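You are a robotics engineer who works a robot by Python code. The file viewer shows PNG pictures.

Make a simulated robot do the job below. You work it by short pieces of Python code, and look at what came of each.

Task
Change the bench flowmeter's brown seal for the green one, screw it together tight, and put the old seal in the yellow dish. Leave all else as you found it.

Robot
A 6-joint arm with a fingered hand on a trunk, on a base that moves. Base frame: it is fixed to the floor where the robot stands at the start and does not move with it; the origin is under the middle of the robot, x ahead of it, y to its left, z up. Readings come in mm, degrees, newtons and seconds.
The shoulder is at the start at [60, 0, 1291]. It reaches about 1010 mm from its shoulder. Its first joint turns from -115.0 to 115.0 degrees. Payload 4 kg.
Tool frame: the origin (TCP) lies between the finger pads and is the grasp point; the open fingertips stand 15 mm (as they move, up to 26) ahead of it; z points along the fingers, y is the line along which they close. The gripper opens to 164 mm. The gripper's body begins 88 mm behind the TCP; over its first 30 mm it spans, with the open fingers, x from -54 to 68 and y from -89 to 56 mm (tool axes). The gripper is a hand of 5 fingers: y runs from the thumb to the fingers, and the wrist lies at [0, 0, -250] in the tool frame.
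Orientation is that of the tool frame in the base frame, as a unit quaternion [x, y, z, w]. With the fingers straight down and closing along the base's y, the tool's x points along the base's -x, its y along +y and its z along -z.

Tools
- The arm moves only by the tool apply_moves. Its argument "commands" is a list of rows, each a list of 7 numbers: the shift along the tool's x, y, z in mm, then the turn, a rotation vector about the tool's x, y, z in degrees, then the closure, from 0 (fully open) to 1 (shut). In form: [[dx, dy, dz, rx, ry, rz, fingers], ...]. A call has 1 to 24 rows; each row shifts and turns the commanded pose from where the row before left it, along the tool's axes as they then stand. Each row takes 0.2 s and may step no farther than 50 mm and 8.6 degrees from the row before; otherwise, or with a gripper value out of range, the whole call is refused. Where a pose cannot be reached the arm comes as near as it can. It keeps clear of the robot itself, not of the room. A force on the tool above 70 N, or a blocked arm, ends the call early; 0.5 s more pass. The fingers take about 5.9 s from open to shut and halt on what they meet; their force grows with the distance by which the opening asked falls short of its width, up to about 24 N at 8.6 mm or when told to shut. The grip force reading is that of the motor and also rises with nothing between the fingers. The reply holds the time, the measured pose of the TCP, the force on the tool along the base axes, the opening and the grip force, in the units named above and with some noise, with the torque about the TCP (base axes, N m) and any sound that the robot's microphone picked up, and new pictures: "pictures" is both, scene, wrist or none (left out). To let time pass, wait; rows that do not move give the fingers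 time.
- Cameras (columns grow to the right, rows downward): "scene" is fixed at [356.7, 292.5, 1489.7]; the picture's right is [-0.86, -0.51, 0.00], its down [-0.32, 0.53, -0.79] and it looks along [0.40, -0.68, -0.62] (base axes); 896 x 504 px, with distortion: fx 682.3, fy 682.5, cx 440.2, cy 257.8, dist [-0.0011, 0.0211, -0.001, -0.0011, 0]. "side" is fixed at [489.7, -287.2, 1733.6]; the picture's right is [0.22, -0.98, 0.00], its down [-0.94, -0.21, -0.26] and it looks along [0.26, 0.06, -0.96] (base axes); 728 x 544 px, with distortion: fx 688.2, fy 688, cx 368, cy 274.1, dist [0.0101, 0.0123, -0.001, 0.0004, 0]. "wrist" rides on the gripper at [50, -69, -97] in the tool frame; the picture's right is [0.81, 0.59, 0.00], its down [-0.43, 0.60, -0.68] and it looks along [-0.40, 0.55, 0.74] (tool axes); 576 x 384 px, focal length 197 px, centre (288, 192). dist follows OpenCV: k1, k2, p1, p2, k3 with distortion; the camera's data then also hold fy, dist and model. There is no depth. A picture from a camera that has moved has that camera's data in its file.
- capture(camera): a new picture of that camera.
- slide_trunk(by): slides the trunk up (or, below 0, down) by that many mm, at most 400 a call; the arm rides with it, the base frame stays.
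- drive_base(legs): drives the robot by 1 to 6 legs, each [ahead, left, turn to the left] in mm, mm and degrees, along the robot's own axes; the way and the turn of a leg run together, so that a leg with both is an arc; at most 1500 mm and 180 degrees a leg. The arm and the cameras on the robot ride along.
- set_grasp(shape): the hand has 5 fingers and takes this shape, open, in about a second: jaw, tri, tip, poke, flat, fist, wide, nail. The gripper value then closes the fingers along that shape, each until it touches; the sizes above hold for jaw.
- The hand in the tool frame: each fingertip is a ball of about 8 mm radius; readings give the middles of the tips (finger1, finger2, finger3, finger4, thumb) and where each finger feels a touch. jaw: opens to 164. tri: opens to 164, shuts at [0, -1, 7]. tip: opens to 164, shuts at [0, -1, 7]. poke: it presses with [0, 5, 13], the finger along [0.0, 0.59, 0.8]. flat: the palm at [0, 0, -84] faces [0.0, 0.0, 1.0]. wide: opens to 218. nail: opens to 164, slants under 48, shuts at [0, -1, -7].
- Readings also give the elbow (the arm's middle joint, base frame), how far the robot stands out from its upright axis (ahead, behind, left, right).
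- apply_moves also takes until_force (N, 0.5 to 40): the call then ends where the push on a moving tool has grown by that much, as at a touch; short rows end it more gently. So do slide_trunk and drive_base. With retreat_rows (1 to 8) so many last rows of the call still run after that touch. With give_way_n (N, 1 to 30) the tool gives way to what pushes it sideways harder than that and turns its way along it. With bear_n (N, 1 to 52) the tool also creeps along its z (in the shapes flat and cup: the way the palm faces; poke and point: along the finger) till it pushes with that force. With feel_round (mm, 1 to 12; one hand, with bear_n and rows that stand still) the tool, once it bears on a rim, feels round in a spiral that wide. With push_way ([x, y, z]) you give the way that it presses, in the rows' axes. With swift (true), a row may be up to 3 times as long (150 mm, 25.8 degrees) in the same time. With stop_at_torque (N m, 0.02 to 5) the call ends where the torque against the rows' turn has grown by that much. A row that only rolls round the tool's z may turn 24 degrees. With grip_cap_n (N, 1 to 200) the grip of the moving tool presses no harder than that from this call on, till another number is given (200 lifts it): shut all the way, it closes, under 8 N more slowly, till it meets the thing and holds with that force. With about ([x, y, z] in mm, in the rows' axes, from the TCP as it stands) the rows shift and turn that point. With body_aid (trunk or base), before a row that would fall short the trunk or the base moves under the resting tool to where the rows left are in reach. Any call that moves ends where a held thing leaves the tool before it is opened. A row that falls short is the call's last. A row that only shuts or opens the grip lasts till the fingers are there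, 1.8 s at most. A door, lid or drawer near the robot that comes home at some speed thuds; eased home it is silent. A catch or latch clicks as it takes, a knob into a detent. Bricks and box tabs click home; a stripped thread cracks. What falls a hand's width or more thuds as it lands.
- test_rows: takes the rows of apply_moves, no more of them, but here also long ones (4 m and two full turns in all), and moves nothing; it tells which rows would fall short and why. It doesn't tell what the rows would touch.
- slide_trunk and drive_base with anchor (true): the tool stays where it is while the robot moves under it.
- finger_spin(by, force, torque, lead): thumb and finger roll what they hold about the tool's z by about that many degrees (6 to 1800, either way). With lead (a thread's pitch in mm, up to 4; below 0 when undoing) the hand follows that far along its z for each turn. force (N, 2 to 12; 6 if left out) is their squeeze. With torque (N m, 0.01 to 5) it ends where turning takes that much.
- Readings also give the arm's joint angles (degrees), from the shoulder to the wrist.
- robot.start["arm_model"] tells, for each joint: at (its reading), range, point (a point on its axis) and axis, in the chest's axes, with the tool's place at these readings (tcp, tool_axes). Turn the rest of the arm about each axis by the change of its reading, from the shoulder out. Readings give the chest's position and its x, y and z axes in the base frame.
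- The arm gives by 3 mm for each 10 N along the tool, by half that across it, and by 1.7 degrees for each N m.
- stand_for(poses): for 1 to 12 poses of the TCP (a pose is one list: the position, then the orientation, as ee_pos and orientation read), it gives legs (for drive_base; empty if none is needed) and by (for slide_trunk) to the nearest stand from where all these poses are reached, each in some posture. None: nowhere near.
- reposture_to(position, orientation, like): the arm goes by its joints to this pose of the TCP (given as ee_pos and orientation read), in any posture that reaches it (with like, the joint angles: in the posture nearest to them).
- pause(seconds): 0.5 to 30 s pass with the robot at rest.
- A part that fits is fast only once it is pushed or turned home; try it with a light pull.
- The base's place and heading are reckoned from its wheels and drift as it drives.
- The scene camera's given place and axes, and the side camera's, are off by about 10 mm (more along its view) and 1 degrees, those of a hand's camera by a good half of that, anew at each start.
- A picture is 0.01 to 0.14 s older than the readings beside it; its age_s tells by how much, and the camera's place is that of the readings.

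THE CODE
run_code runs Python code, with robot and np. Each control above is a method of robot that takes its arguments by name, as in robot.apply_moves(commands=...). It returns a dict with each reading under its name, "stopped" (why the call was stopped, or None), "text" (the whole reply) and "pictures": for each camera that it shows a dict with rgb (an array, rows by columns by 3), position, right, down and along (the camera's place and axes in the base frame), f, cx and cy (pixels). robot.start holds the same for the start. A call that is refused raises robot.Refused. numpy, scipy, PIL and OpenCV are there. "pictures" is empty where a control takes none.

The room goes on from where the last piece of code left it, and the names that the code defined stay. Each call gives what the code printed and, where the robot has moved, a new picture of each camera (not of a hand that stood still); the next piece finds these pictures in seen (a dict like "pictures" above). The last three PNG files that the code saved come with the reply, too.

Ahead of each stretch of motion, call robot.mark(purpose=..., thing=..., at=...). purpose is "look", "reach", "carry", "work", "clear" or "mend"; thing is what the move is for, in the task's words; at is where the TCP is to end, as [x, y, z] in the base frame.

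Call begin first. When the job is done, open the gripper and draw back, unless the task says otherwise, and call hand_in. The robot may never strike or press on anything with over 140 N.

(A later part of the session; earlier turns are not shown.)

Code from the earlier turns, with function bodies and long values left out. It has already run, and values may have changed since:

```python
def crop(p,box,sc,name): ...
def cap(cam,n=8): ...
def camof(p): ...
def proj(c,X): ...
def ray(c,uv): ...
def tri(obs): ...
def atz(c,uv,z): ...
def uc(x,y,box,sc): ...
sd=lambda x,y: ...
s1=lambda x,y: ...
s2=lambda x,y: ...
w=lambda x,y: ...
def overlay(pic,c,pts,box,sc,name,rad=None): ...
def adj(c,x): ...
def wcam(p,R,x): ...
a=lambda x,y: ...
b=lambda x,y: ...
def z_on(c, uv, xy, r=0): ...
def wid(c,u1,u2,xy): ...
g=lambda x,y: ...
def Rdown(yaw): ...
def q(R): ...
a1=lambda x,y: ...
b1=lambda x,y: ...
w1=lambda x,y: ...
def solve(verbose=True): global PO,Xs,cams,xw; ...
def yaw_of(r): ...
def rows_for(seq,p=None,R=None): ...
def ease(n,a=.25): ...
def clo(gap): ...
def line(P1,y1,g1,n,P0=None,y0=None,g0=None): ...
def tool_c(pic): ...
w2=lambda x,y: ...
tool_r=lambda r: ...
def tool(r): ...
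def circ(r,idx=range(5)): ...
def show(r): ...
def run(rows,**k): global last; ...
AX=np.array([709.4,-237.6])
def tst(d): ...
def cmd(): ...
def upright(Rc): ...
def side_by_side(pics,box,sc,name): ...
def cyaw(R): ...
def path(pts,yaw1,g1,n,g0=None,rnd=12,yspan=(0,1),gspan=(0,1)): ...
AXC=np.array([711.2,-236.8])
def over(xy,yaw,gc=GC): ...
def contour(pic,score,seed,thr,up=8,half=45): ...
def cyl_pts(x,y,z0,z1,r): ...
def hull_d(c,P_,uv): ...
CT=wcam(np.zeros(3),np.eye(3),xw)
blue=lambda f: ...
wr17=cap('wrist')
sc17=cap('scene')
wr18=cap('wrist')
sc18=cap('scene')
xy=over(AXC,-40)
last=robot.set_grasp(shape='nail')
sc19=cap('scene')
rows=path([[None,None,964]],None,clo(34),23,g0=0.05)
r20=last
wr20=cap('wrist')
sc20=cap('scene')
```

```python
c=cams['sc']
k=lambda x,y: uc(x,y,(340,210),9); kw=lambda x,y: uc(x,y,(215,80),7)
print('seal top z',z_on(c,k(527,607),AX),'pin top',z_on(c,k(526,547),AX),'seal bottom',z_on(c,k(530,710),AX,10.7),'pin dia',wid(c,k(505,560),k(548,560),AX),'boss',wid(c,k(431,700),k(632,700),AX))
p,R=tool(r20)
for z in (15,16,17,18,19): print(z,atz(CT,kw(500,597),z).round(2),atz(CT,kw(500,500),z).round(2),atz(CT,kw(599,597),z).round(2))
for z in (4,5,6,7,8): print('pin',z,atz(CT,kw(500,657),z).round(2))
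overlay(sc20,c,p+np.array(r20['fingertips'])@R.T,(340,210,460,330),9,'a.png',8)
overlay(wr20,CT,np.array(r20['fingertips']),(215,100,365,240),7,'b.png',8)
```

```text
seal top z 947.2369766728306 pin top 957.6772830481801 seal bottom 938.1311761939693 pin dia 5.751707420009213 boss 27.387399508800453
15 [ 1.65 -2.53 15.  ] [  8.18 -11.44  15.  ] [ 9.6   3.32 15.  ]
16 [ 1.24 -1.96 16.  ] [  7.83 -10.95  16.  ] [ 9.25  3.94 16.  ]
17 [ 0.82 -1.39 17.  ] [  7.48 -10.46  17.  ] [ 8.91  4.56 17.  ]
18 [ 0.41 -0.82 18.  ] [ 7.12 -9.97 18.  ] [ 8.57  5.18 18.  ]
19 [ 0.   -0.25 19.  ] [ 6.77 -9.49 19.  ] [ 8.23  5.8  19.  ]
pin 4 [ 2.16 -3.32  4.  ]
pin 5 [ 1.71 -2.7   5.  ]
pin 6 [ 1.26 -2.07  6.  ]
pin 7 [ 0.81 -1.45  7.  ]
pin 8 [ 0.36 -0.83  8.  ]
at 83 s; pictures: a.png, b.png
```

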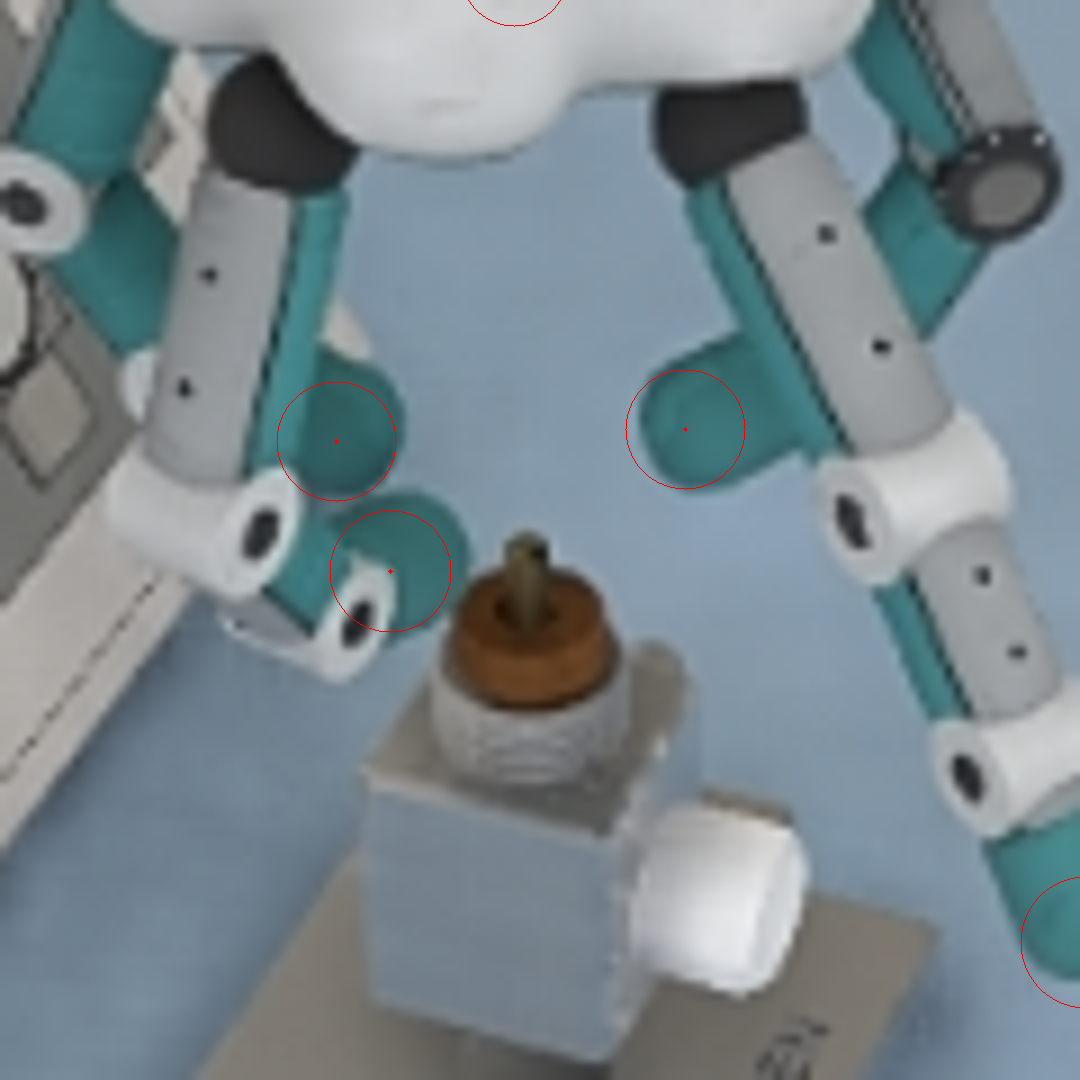

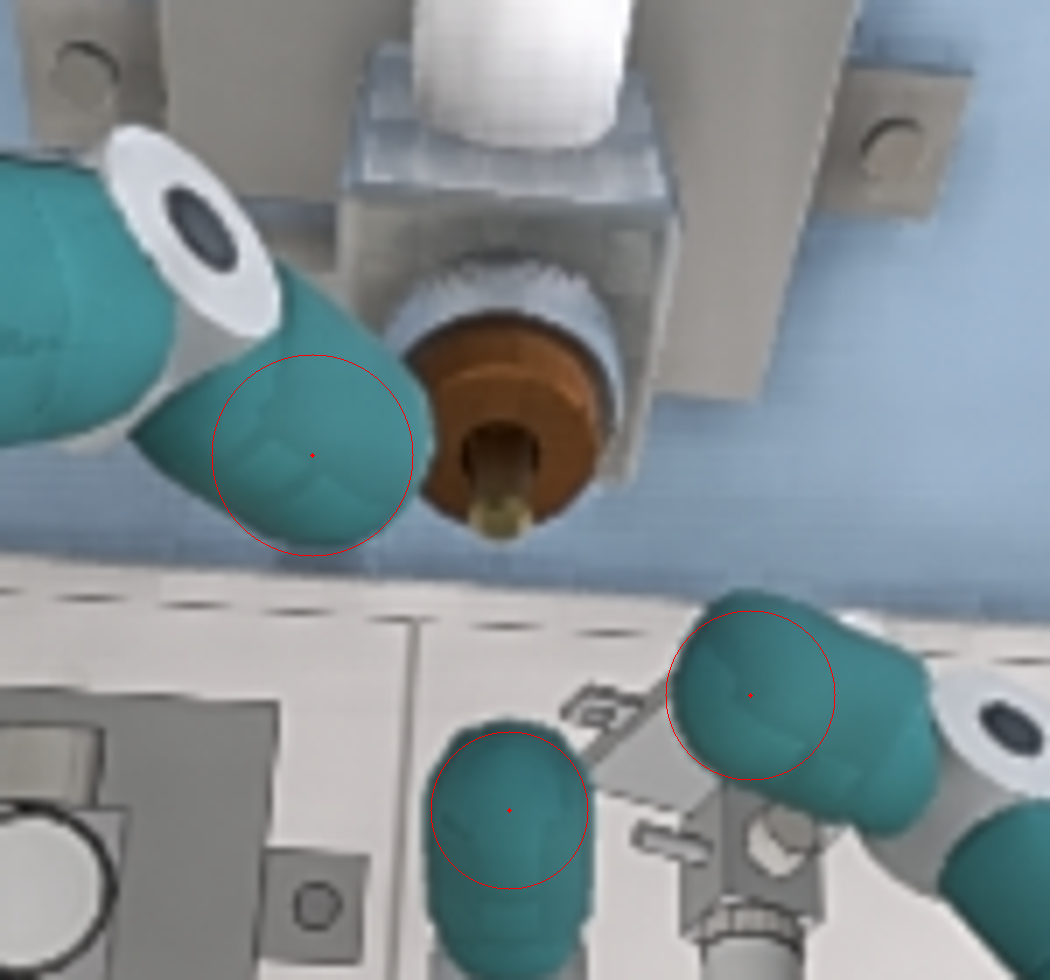

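```python
g34=clo(34)
run([[0,0,d,0,0,0,g34] for d in (4,5,5,5,4,3,1.5)],until_force=3)
r21=last; wr21=cap('wrist'); sc21=cap('scene')
run([[0,0,0,0,0,0,1.]],grip_cap_n=8); print(last['fingertips']); circ(last,[1,2,4]); print(cmd()[0])
r22=last; wr22=cap('wrist'); sc22=cap('scene')
side_by_side([sc21,sc22],(360,250,440,320),9,'a.png')
side_by_side([wr21,wr22],(235,130,345,230),7,'b.png')
```

```text
t 84.6 p [ 710.7 -234.4  934.9] yaw -40.1 z [-0.0007 -0.002 ] F [-0.1, -0.2, 0.1] T [-0.01, -0.04, -0.02] gap 33.8 grip 0.1 j7 -36.1 stop: None
t 86.1 p [ 710.6 -234.5  934.6] yaw -40.1 z [-0.0012 -0.0025] F [-0.4, 0.5, -0.6] T [0.0, 0.01, 0.01] gap 20.5 grip 8.2 j7 -36.0 stop: None
   mean force [-0.17, 0.03, 0.51]
   touch [None, [6.1, 10.8, 0.4], [-9.8, 10.7, 0.0], None, [-0.8, -14.3, 0.6]]
[[103.7, -33.1, -2.8], [9.8, 14.4, -6.7], [-10.9, 15.1, -7.0], [-103.1, -33.2, -1.8], [0.0, -19.1, -7.4]]
   circle tool [-1.07 -0.6  18.53] res [-0.  0.  0.] tipz [-6.7 -7.  -7.4] world [ 711.01 -235.6   941.68]
[ 711.70031766 -236.04968233  936.18500002]
at 86 s; pictures: scene, wrist, side, a.png, b.png
```

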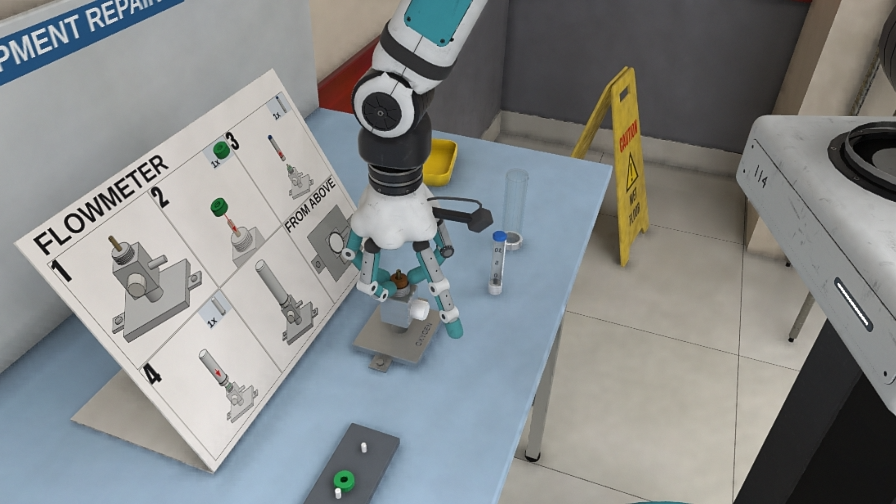

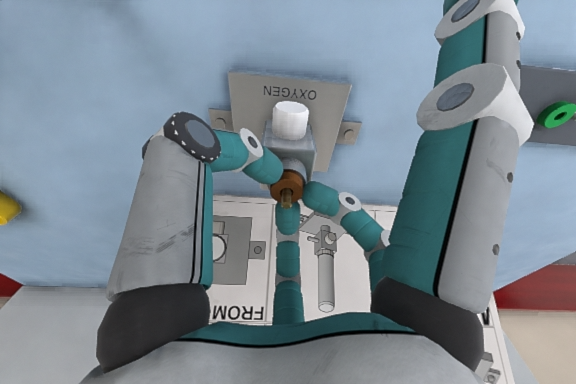

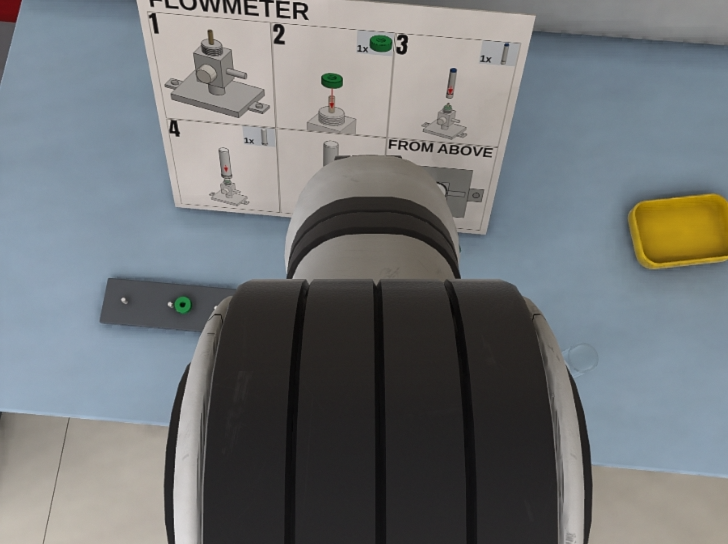

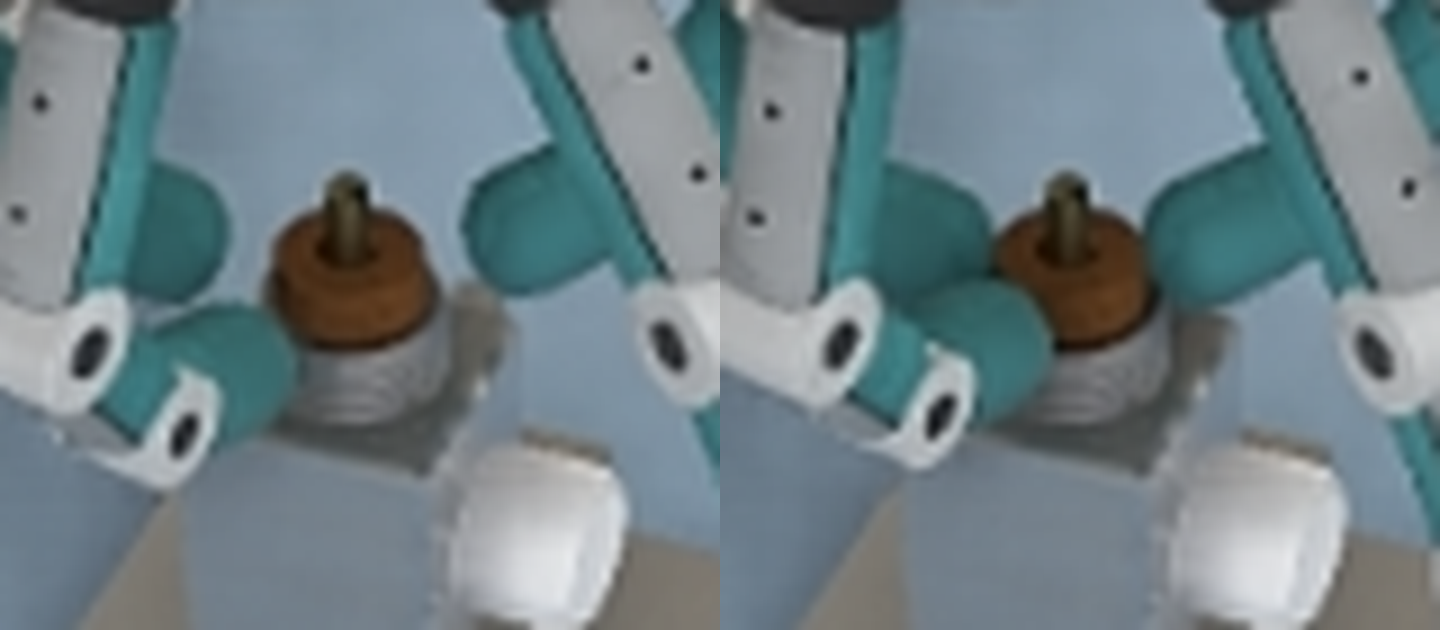

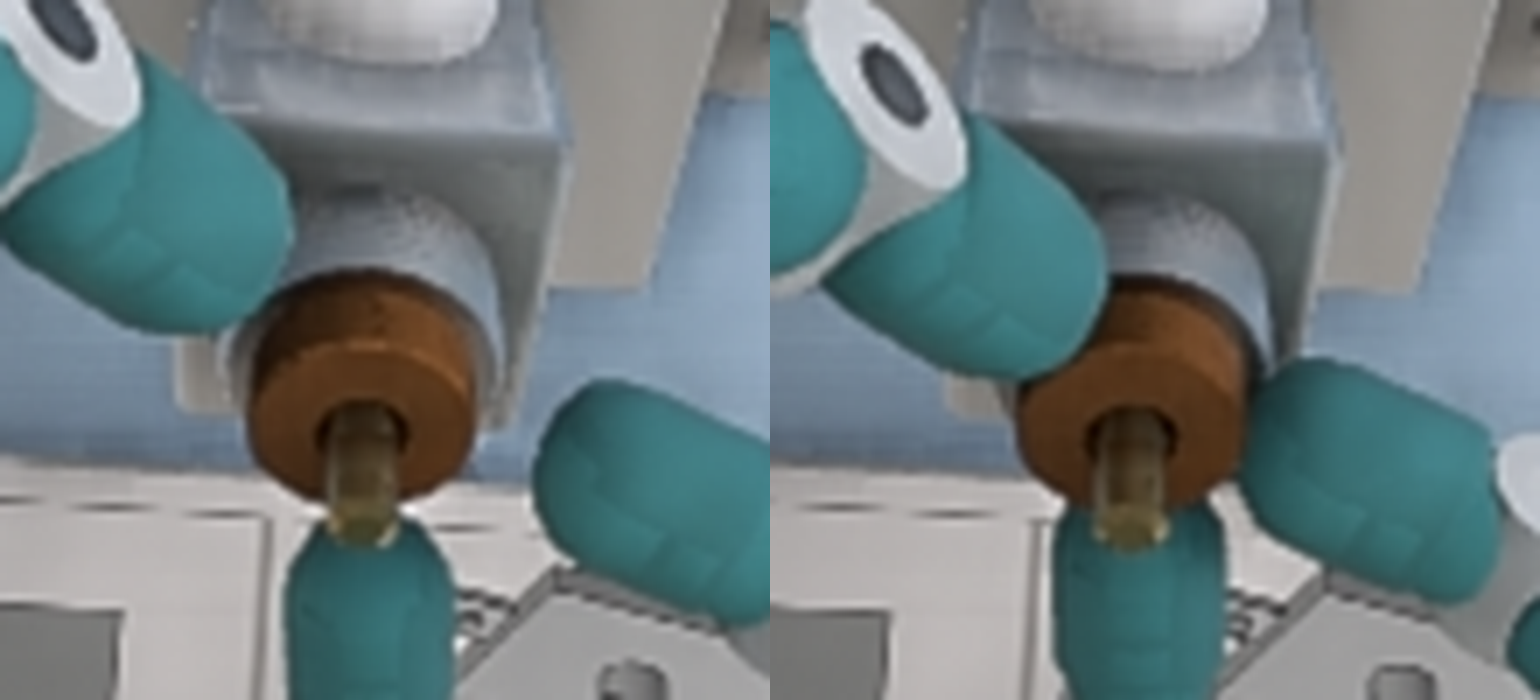

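```python
kw=lambda x,y: uc(x-770,y,(235,130),7)
for z in (-13,-12,-11,-10,-9): 
    c0=atz(CT,kw(1131,442),z); print(z,c0.round(2),[np.linalg.norm(atz(CT,kw(*u),z)-c0).round(2) for u in [(1017,440),(1246,440),(1133,348)]])
print('scene z of seal top',z_on(cams['sc'],k(527,607),AX))
```

```text
-13 [  1.38  -2.24 -13.  ] [np.float64(9.66), np.float64(9.76), np.float64(10.28)]
-12 [  0.83  -1.48 -12.  ] [np.float64(9.77), np.float64(9.88), np.float64(10.4)]
-11 [  0.28  -0.72 -11.  ] [np.float64(9.88), np.float64(9.99), np.float64(10.52)]
-10 [ -0.27   0.04 -10.  ] [np.float64(10.0), np.float64(10.11), np.float64(10.64)]
-9 [-0.82  0.8  -9.  ] [np.float64(10.11), np.float64(10.22), np.float64(10.76)]
scene z of seal top 947.2369766728306
at 86 s; pictures: none, as the robot has not moved
```

```python
robot.mark(purpose='mend',thing='brown seal',at=[711,-236,939])
run([[0,0,0,0,0,0,clo(26)],[0,0,-3.5,0,0,0,clo(26)]]); print(last['fingertips'])
r23=last; wr23=cap('wrist'); sc23=cap('scene')
side_by_side([sc22,sc23],(360,250,440,320),9,'a.png')
side_by_side([wr22,wr23],(235,130,345,230),7,'b.png')
```

```text
t 87.6 p [ 710.7 -236.8  939.4] yaw -40.1 z [ 0.0003 -0.0031] F [-0.6, -0.2, -0.8] T [0.0, -0.01, 0.02] gap 25.7 grip 0.1 j7 -36.1 stop: None
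[[111.6, -36.9, -10.5], [11.7, 17.6, -7.6], [-11.9, 16.9, -6.9], [-107.0, -34.7, -5.7], [0.0, -20.8, -6.7]]
at 88 s; pictures: scene, wrist, side, a.png, b.png
```

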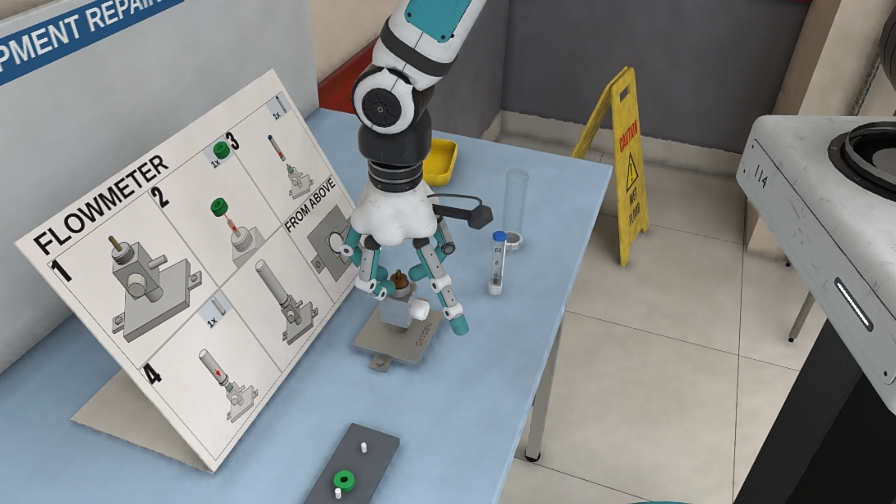

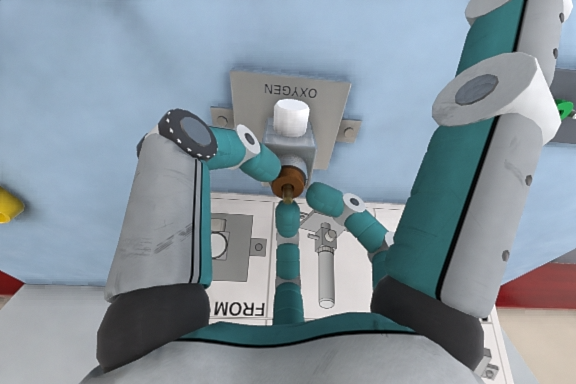

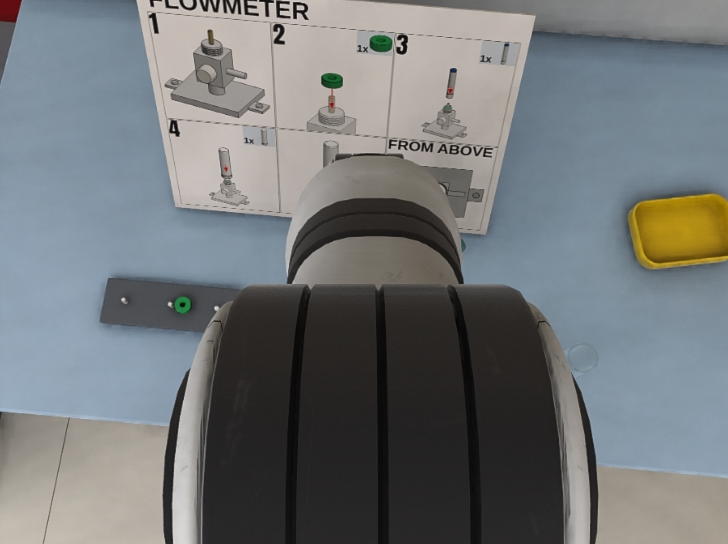

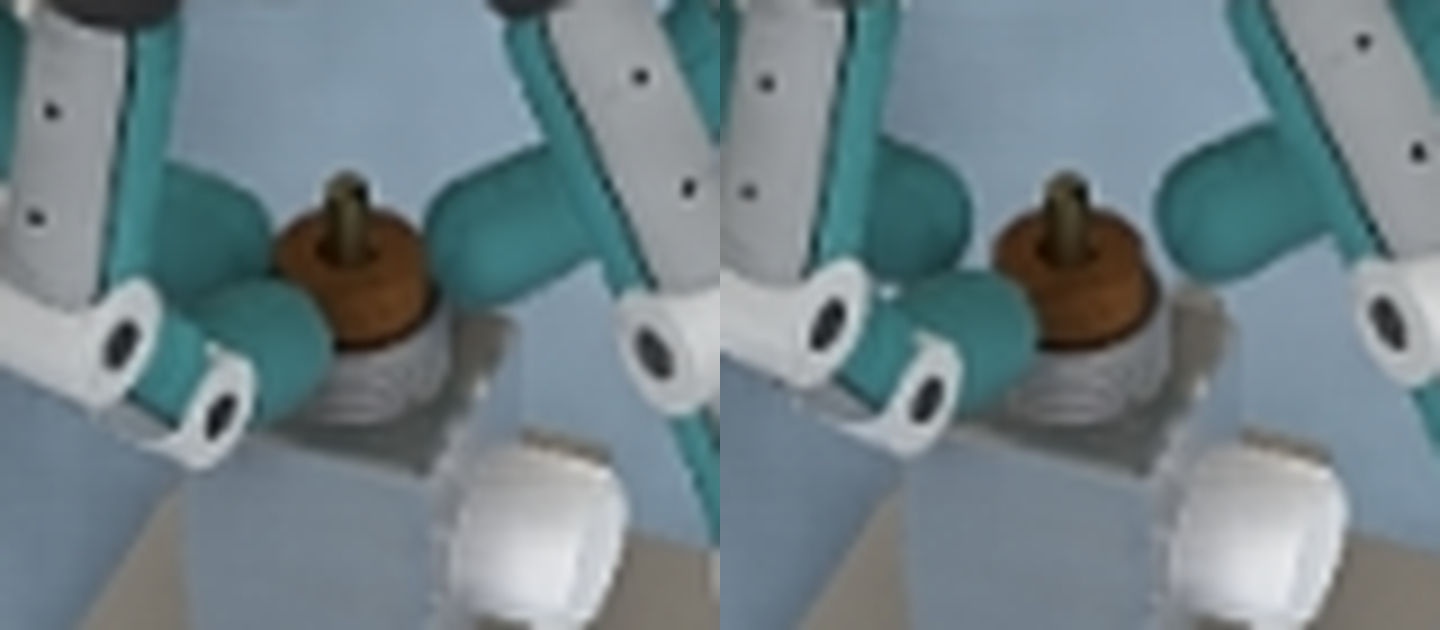

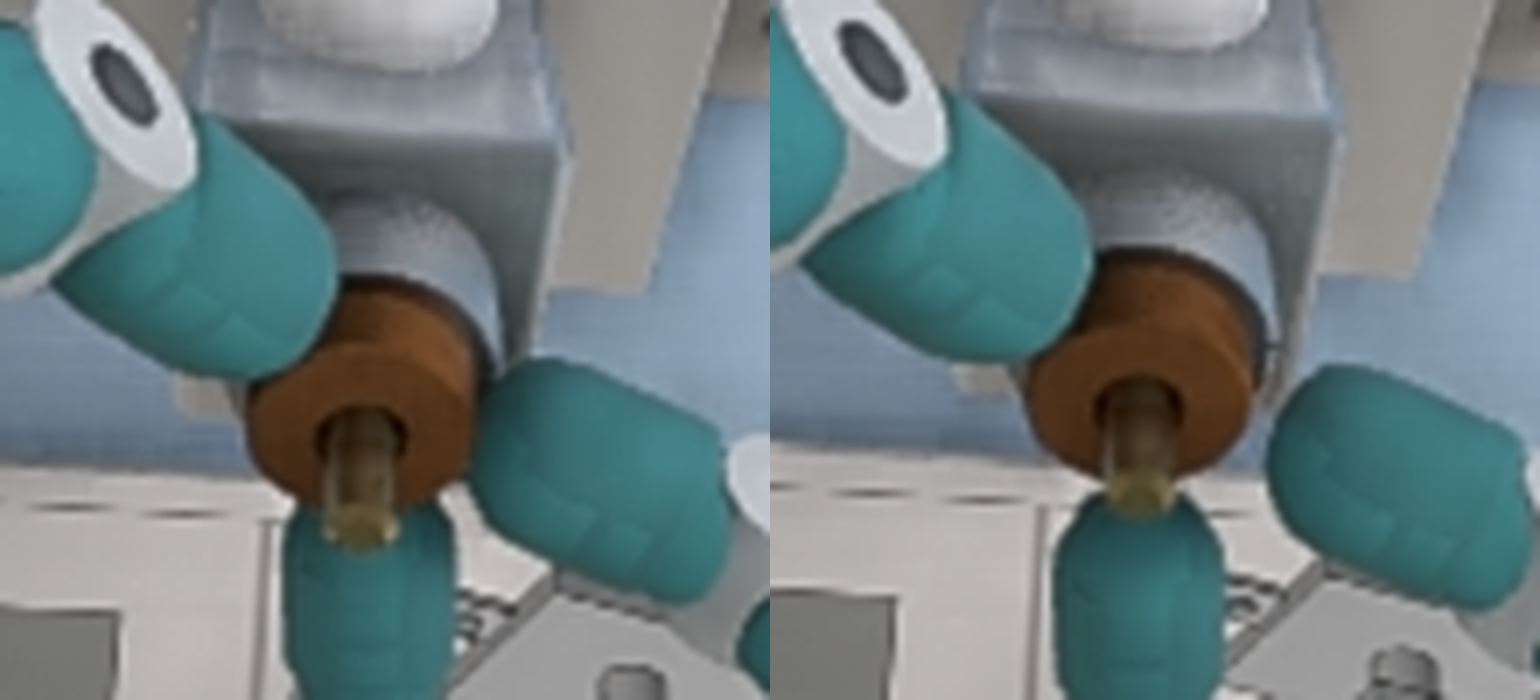

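```python
robot.mark(purpose='reach',thing='brown seal',at=[711,-236,939])
run([[0,0,0,0,0,0,1.]],grip_cap_n=7); print(last['fingertips']); circ(last,[1,2,4]); print(cmd()[0])
r24=last; wr24=cap('wrist'); sc24=cap('scene')
side_by_side([sc23,sc24],(360,250,440,320),9,'a.png')
side_by_side([wr23,wr24],(235,130,345,230),7,'b.png')
```

```text
t 88.9 p [ 710.5 -236.7  939.8] yaw -40.1 z [ 0.0003 -0.0032] F [-0.2, 0.0, 0.5] T [-0.01, -0.01, 0.0] gap 16.8 grip 6.9 j7 -36.1 stop: None
   mean force [0.03, 0.18, 0.1]
   touch [None, [5.8, 8.2, -6.2], [-6.6, 7.7, -6.8], None, [0.2, -10.9, -6.0]]
[[102.0, -33.7, -2.7], [8.3, 13.3, -8.5], [-8.9, 12.9, -7.9], [-102.1, -32.8, -2.1], [-0.2, -16.0, -7.9]]
   circle tool [ 0.01 -0.18 15.82] res [0. 0. 0.] tipz [-8.5 -7.9 -7.9] world [ 710.42 -236.83  947.86]
[ 711.7501815  -236.09963701  939.60500002]
at 89 s; pictures: scene, wrist, side, a.png, b.png
```

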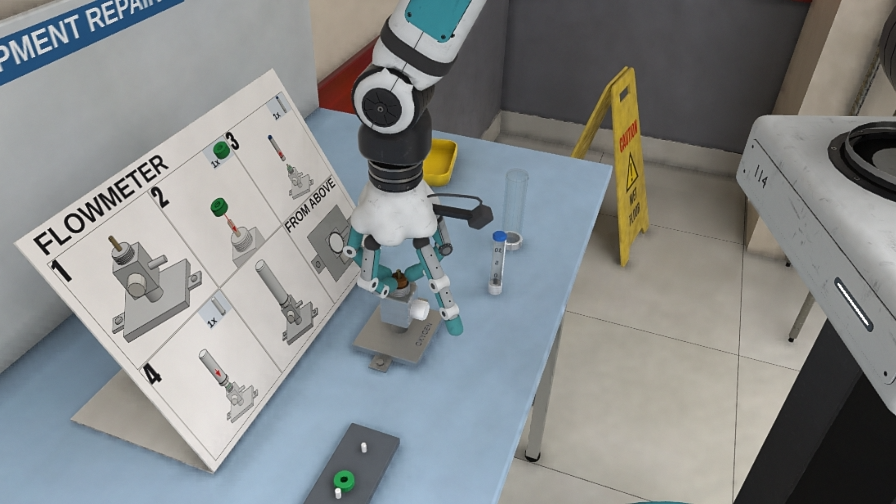

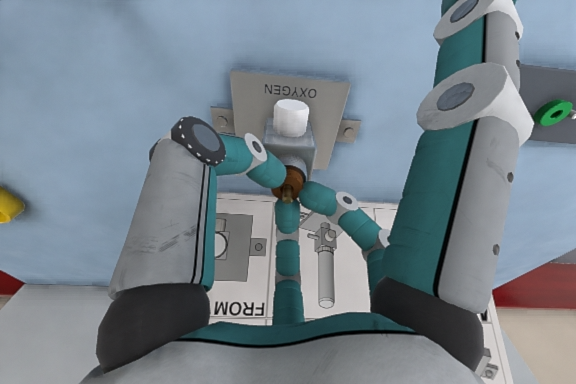

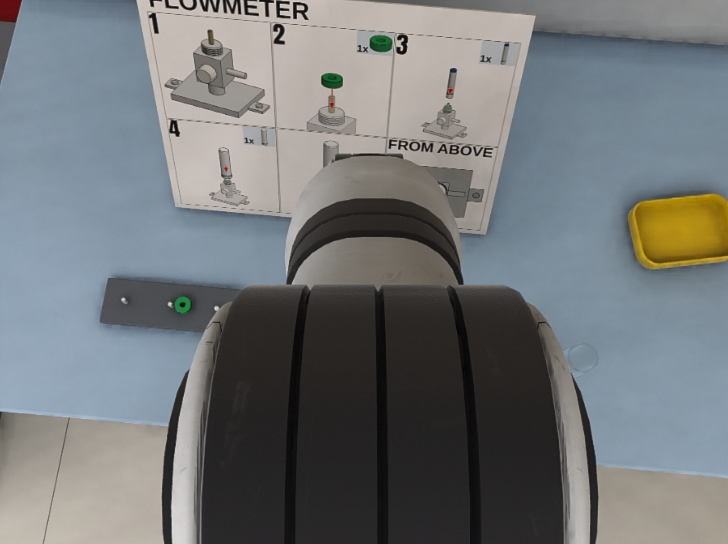

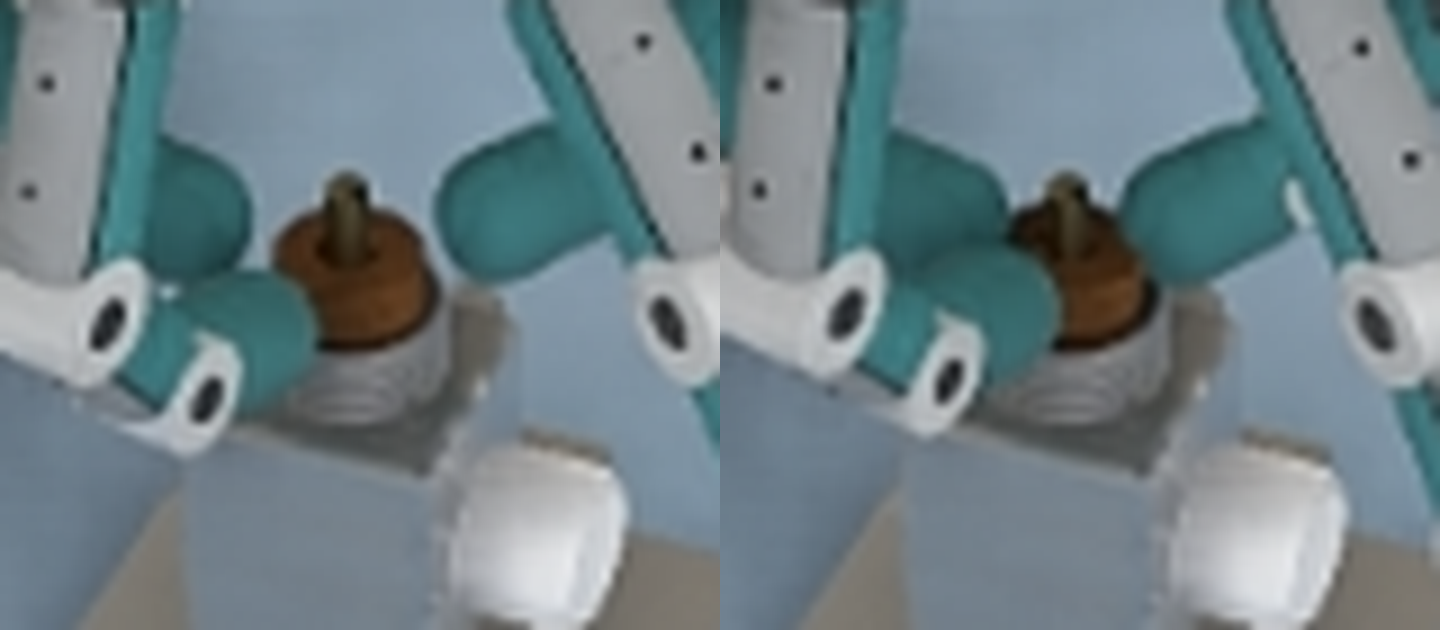

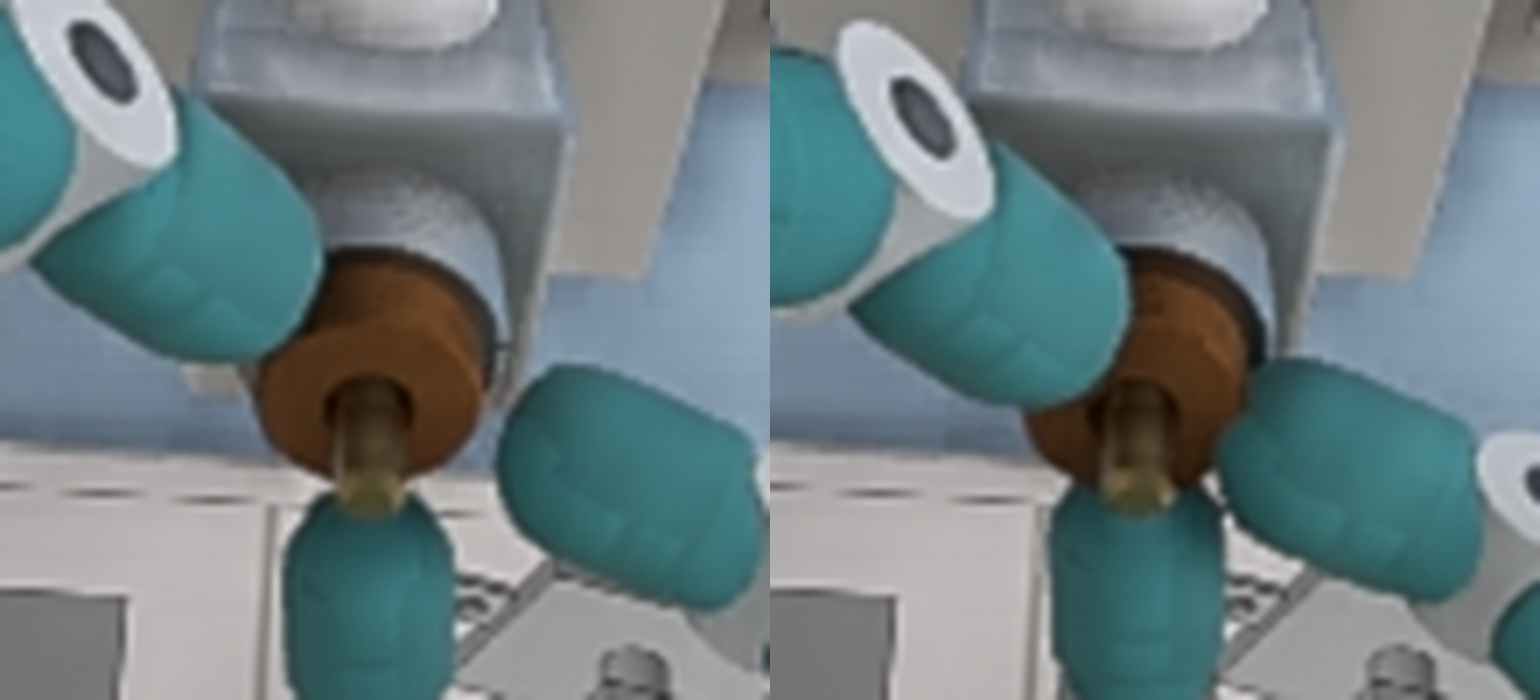

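```python
robot.mark(purpose='carry',thing='brown seal',at=[884,-612,858])
run([[0,0,-d,0,0,0,1.] for d in (2,3,4,4,5,5,5)],until_force=6); print(last['fingertips']); circ(last,[1,2,4])
r25=last; wr25=cap('wrist'); sc25=cap('scene')
side_by_side([sc24,sc25],(360,230,440,320),9,'a.png')
side_by_side([wr24,wr25],(235,130,345,230),7,'b.png')
DISH=tri([(cams['sd'],uc(690,465,(600,170),8)),(cams['sc'],uc(392,285,(380,120),8))])[0]; print(DISH)
for uv in [(280,330),(350,680),(450,752),(1010,693),(340,252),(900,190)]: print(atz(cams['sd'],uc(*uv,(600,170),8),DISH[2]).round(1))
```

```text
t 90.8 p [ 710.7 -235.7  967.9] yaw -40.0 z [ 0.     -0.0019] F [-0.3, 0.6, -0.4] T [0.0, -0.01, -0.02] gap 16.0 grip 6.6 j7 -36.1 stop: None
   touch [None, [7.7, 7.5, -3.4], [-6.1, 6.1, -3.0], None, [0.9, -11.8, -0.7]]
[[89.6, -29.0, 5.1], [9.3, 12.7, -8.3], [-8.8, 11.6, -8.5], [-88.4, -29.2, 5.8], [-0.7, -16.3, -6.4]]
   circle tool [ 1.03 -0.67 15.72] res [0. 0. 0.] tipz [-8.3 -8.5 -6.4] world [ 709.47 -235.53  975.6 ]
[ 886.17039467 -618.24048194  878.63930509]
[ 894.5 -550.7  878.6]
[ 837.7 -569.7  878.6]
[ 829.5 -586.7  878.6]
[ 860.4 -671.9  878.6]
[ 910.4 -558.4  878.6]
[ 942.7 -645.8  878.6]
at 91 s; pictures: scene, wrist, side, a.png, b.png
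```

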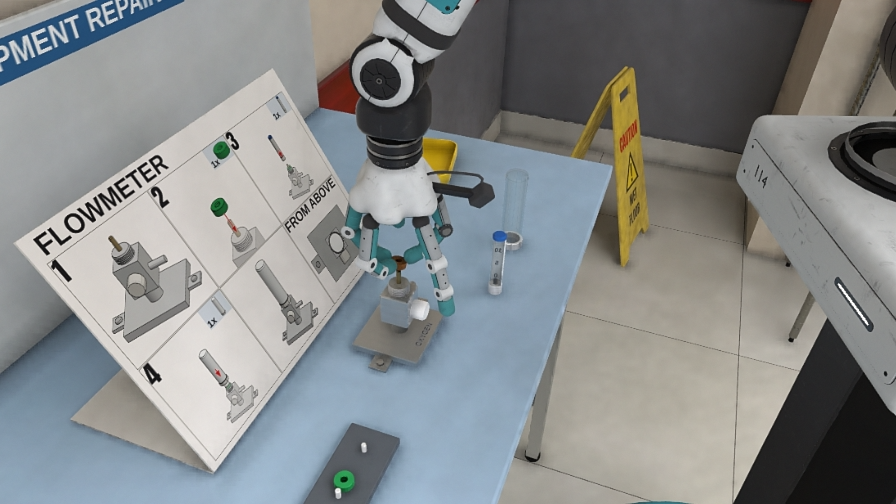

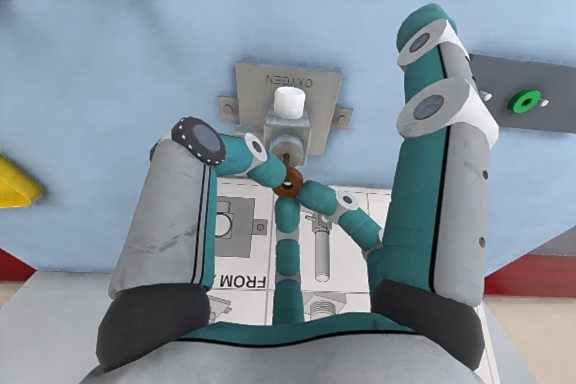

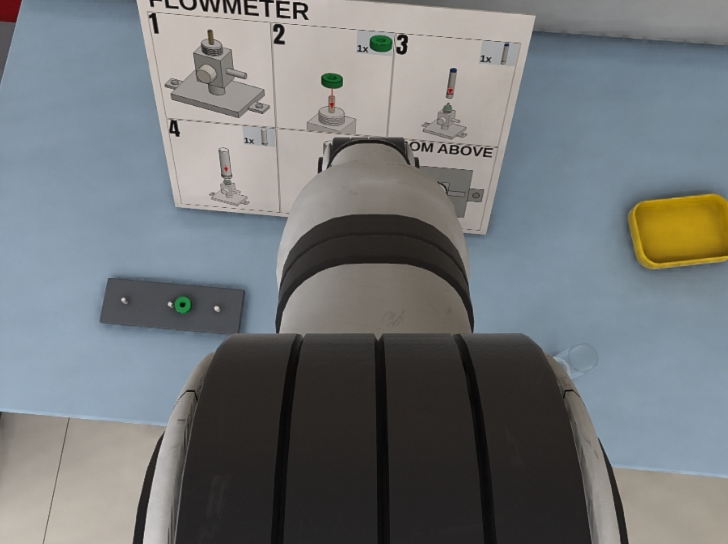

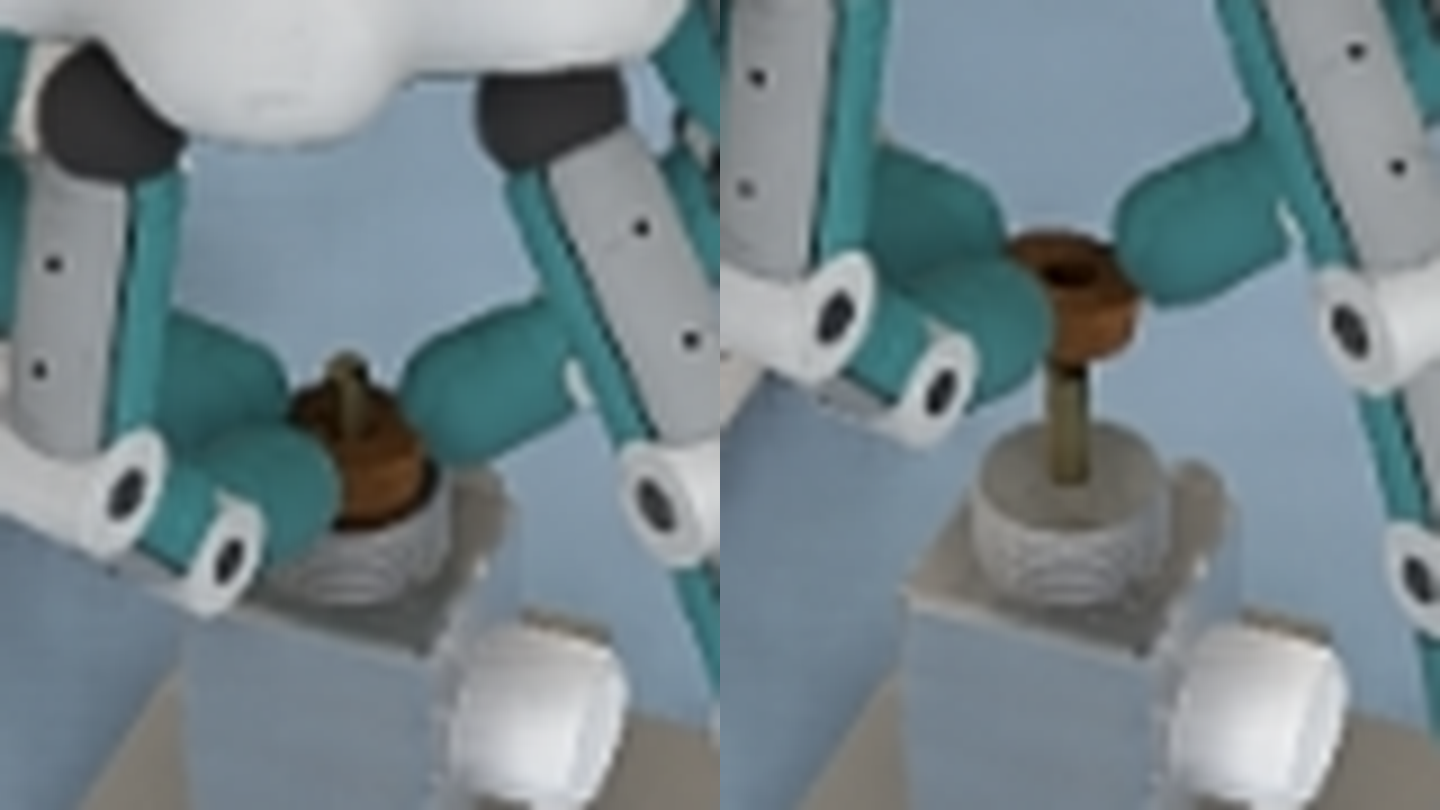

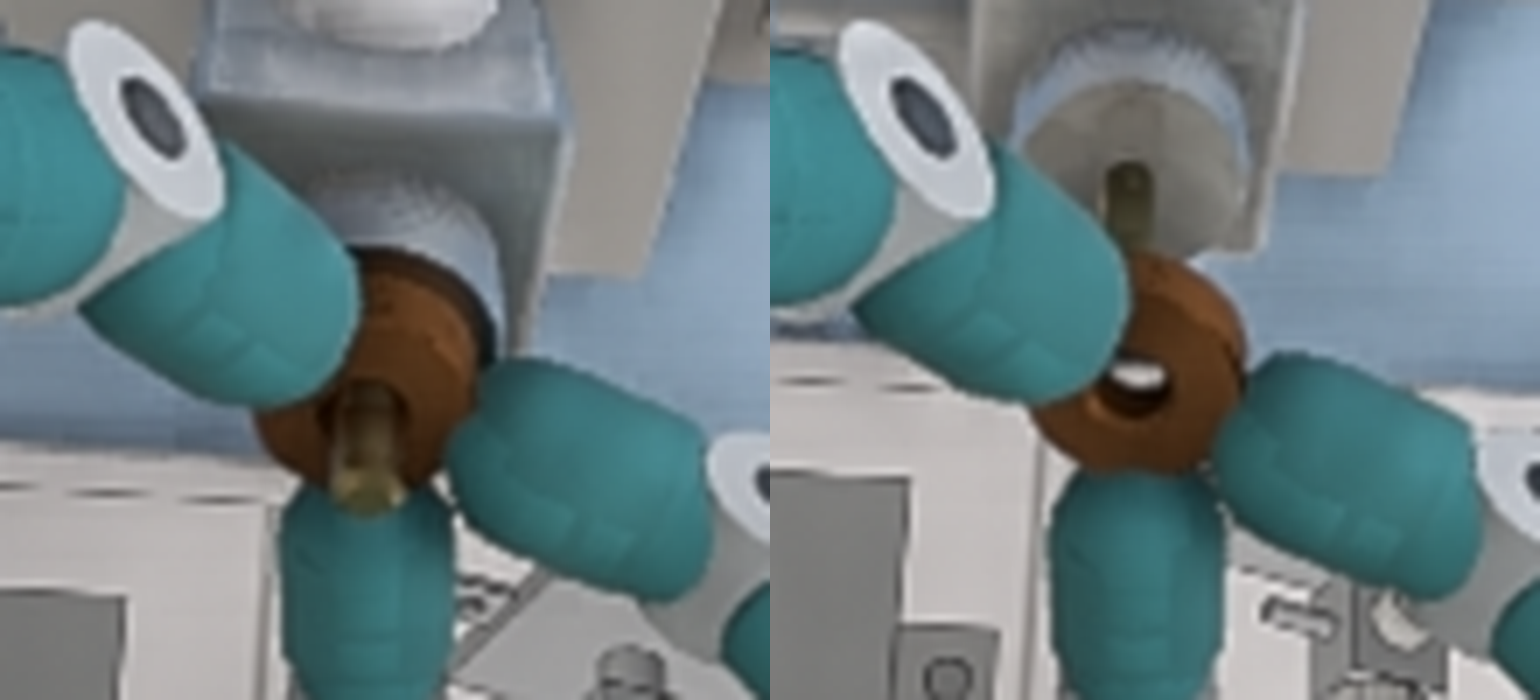

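```python
rows=path([[740,-300,1000],[850,-535,1000],[881,-613,945],[881,-613,900]],15,1.,22,rnd=20,yspan=(.2,.9))
print(np.abs(rows).max(0).round(1), robot.test_rows(commands=rows)['text'])
run(rows); print(last['fingertips'])
r26=last; wr26=cap('wrist'); sc26=cap('scene')
crop(sc26,(360,70,520,210),7,'a.png')
crop(wr26,(150,50,430,290),4,'b.png')
```

```text
[24.9 23.6 16.6  0.   0.   3.6  1. ] every row is in reach
fingertips at the last pose, as now bent (base frame): [[802.0, -664.0, 895.0], [869.0, -604.0, 908.0], [887.0, -599.0, 908.0], [975.0, -618.0, 895.0], [885.0, -629.0, 907.0]]
t 96.2 p [ 879.8 -612.4  899.7] yaw 14.8 z [0.0023 0.0014] F [0.0, 0.4, -0.8] T [0.0, 0.02, -0.01] gap 15.9 grip 6.5 j7 -127.2 stop: None
   touch [None, [6.8, 6.8, -3.1], [-6.9, 7.3, -3.1], None, [1.2, -10.7, -0.8]]
[[89.6, -29.0, 5.1], [10.1, 12.1, -7.1], [-9.4, 13.1, -6.9], [-88.4, -29.2, 5.8], [0.4, -16.5, -7.8]]
at 96 s; pictures: scene, wrist, side, a.png, b.png
```

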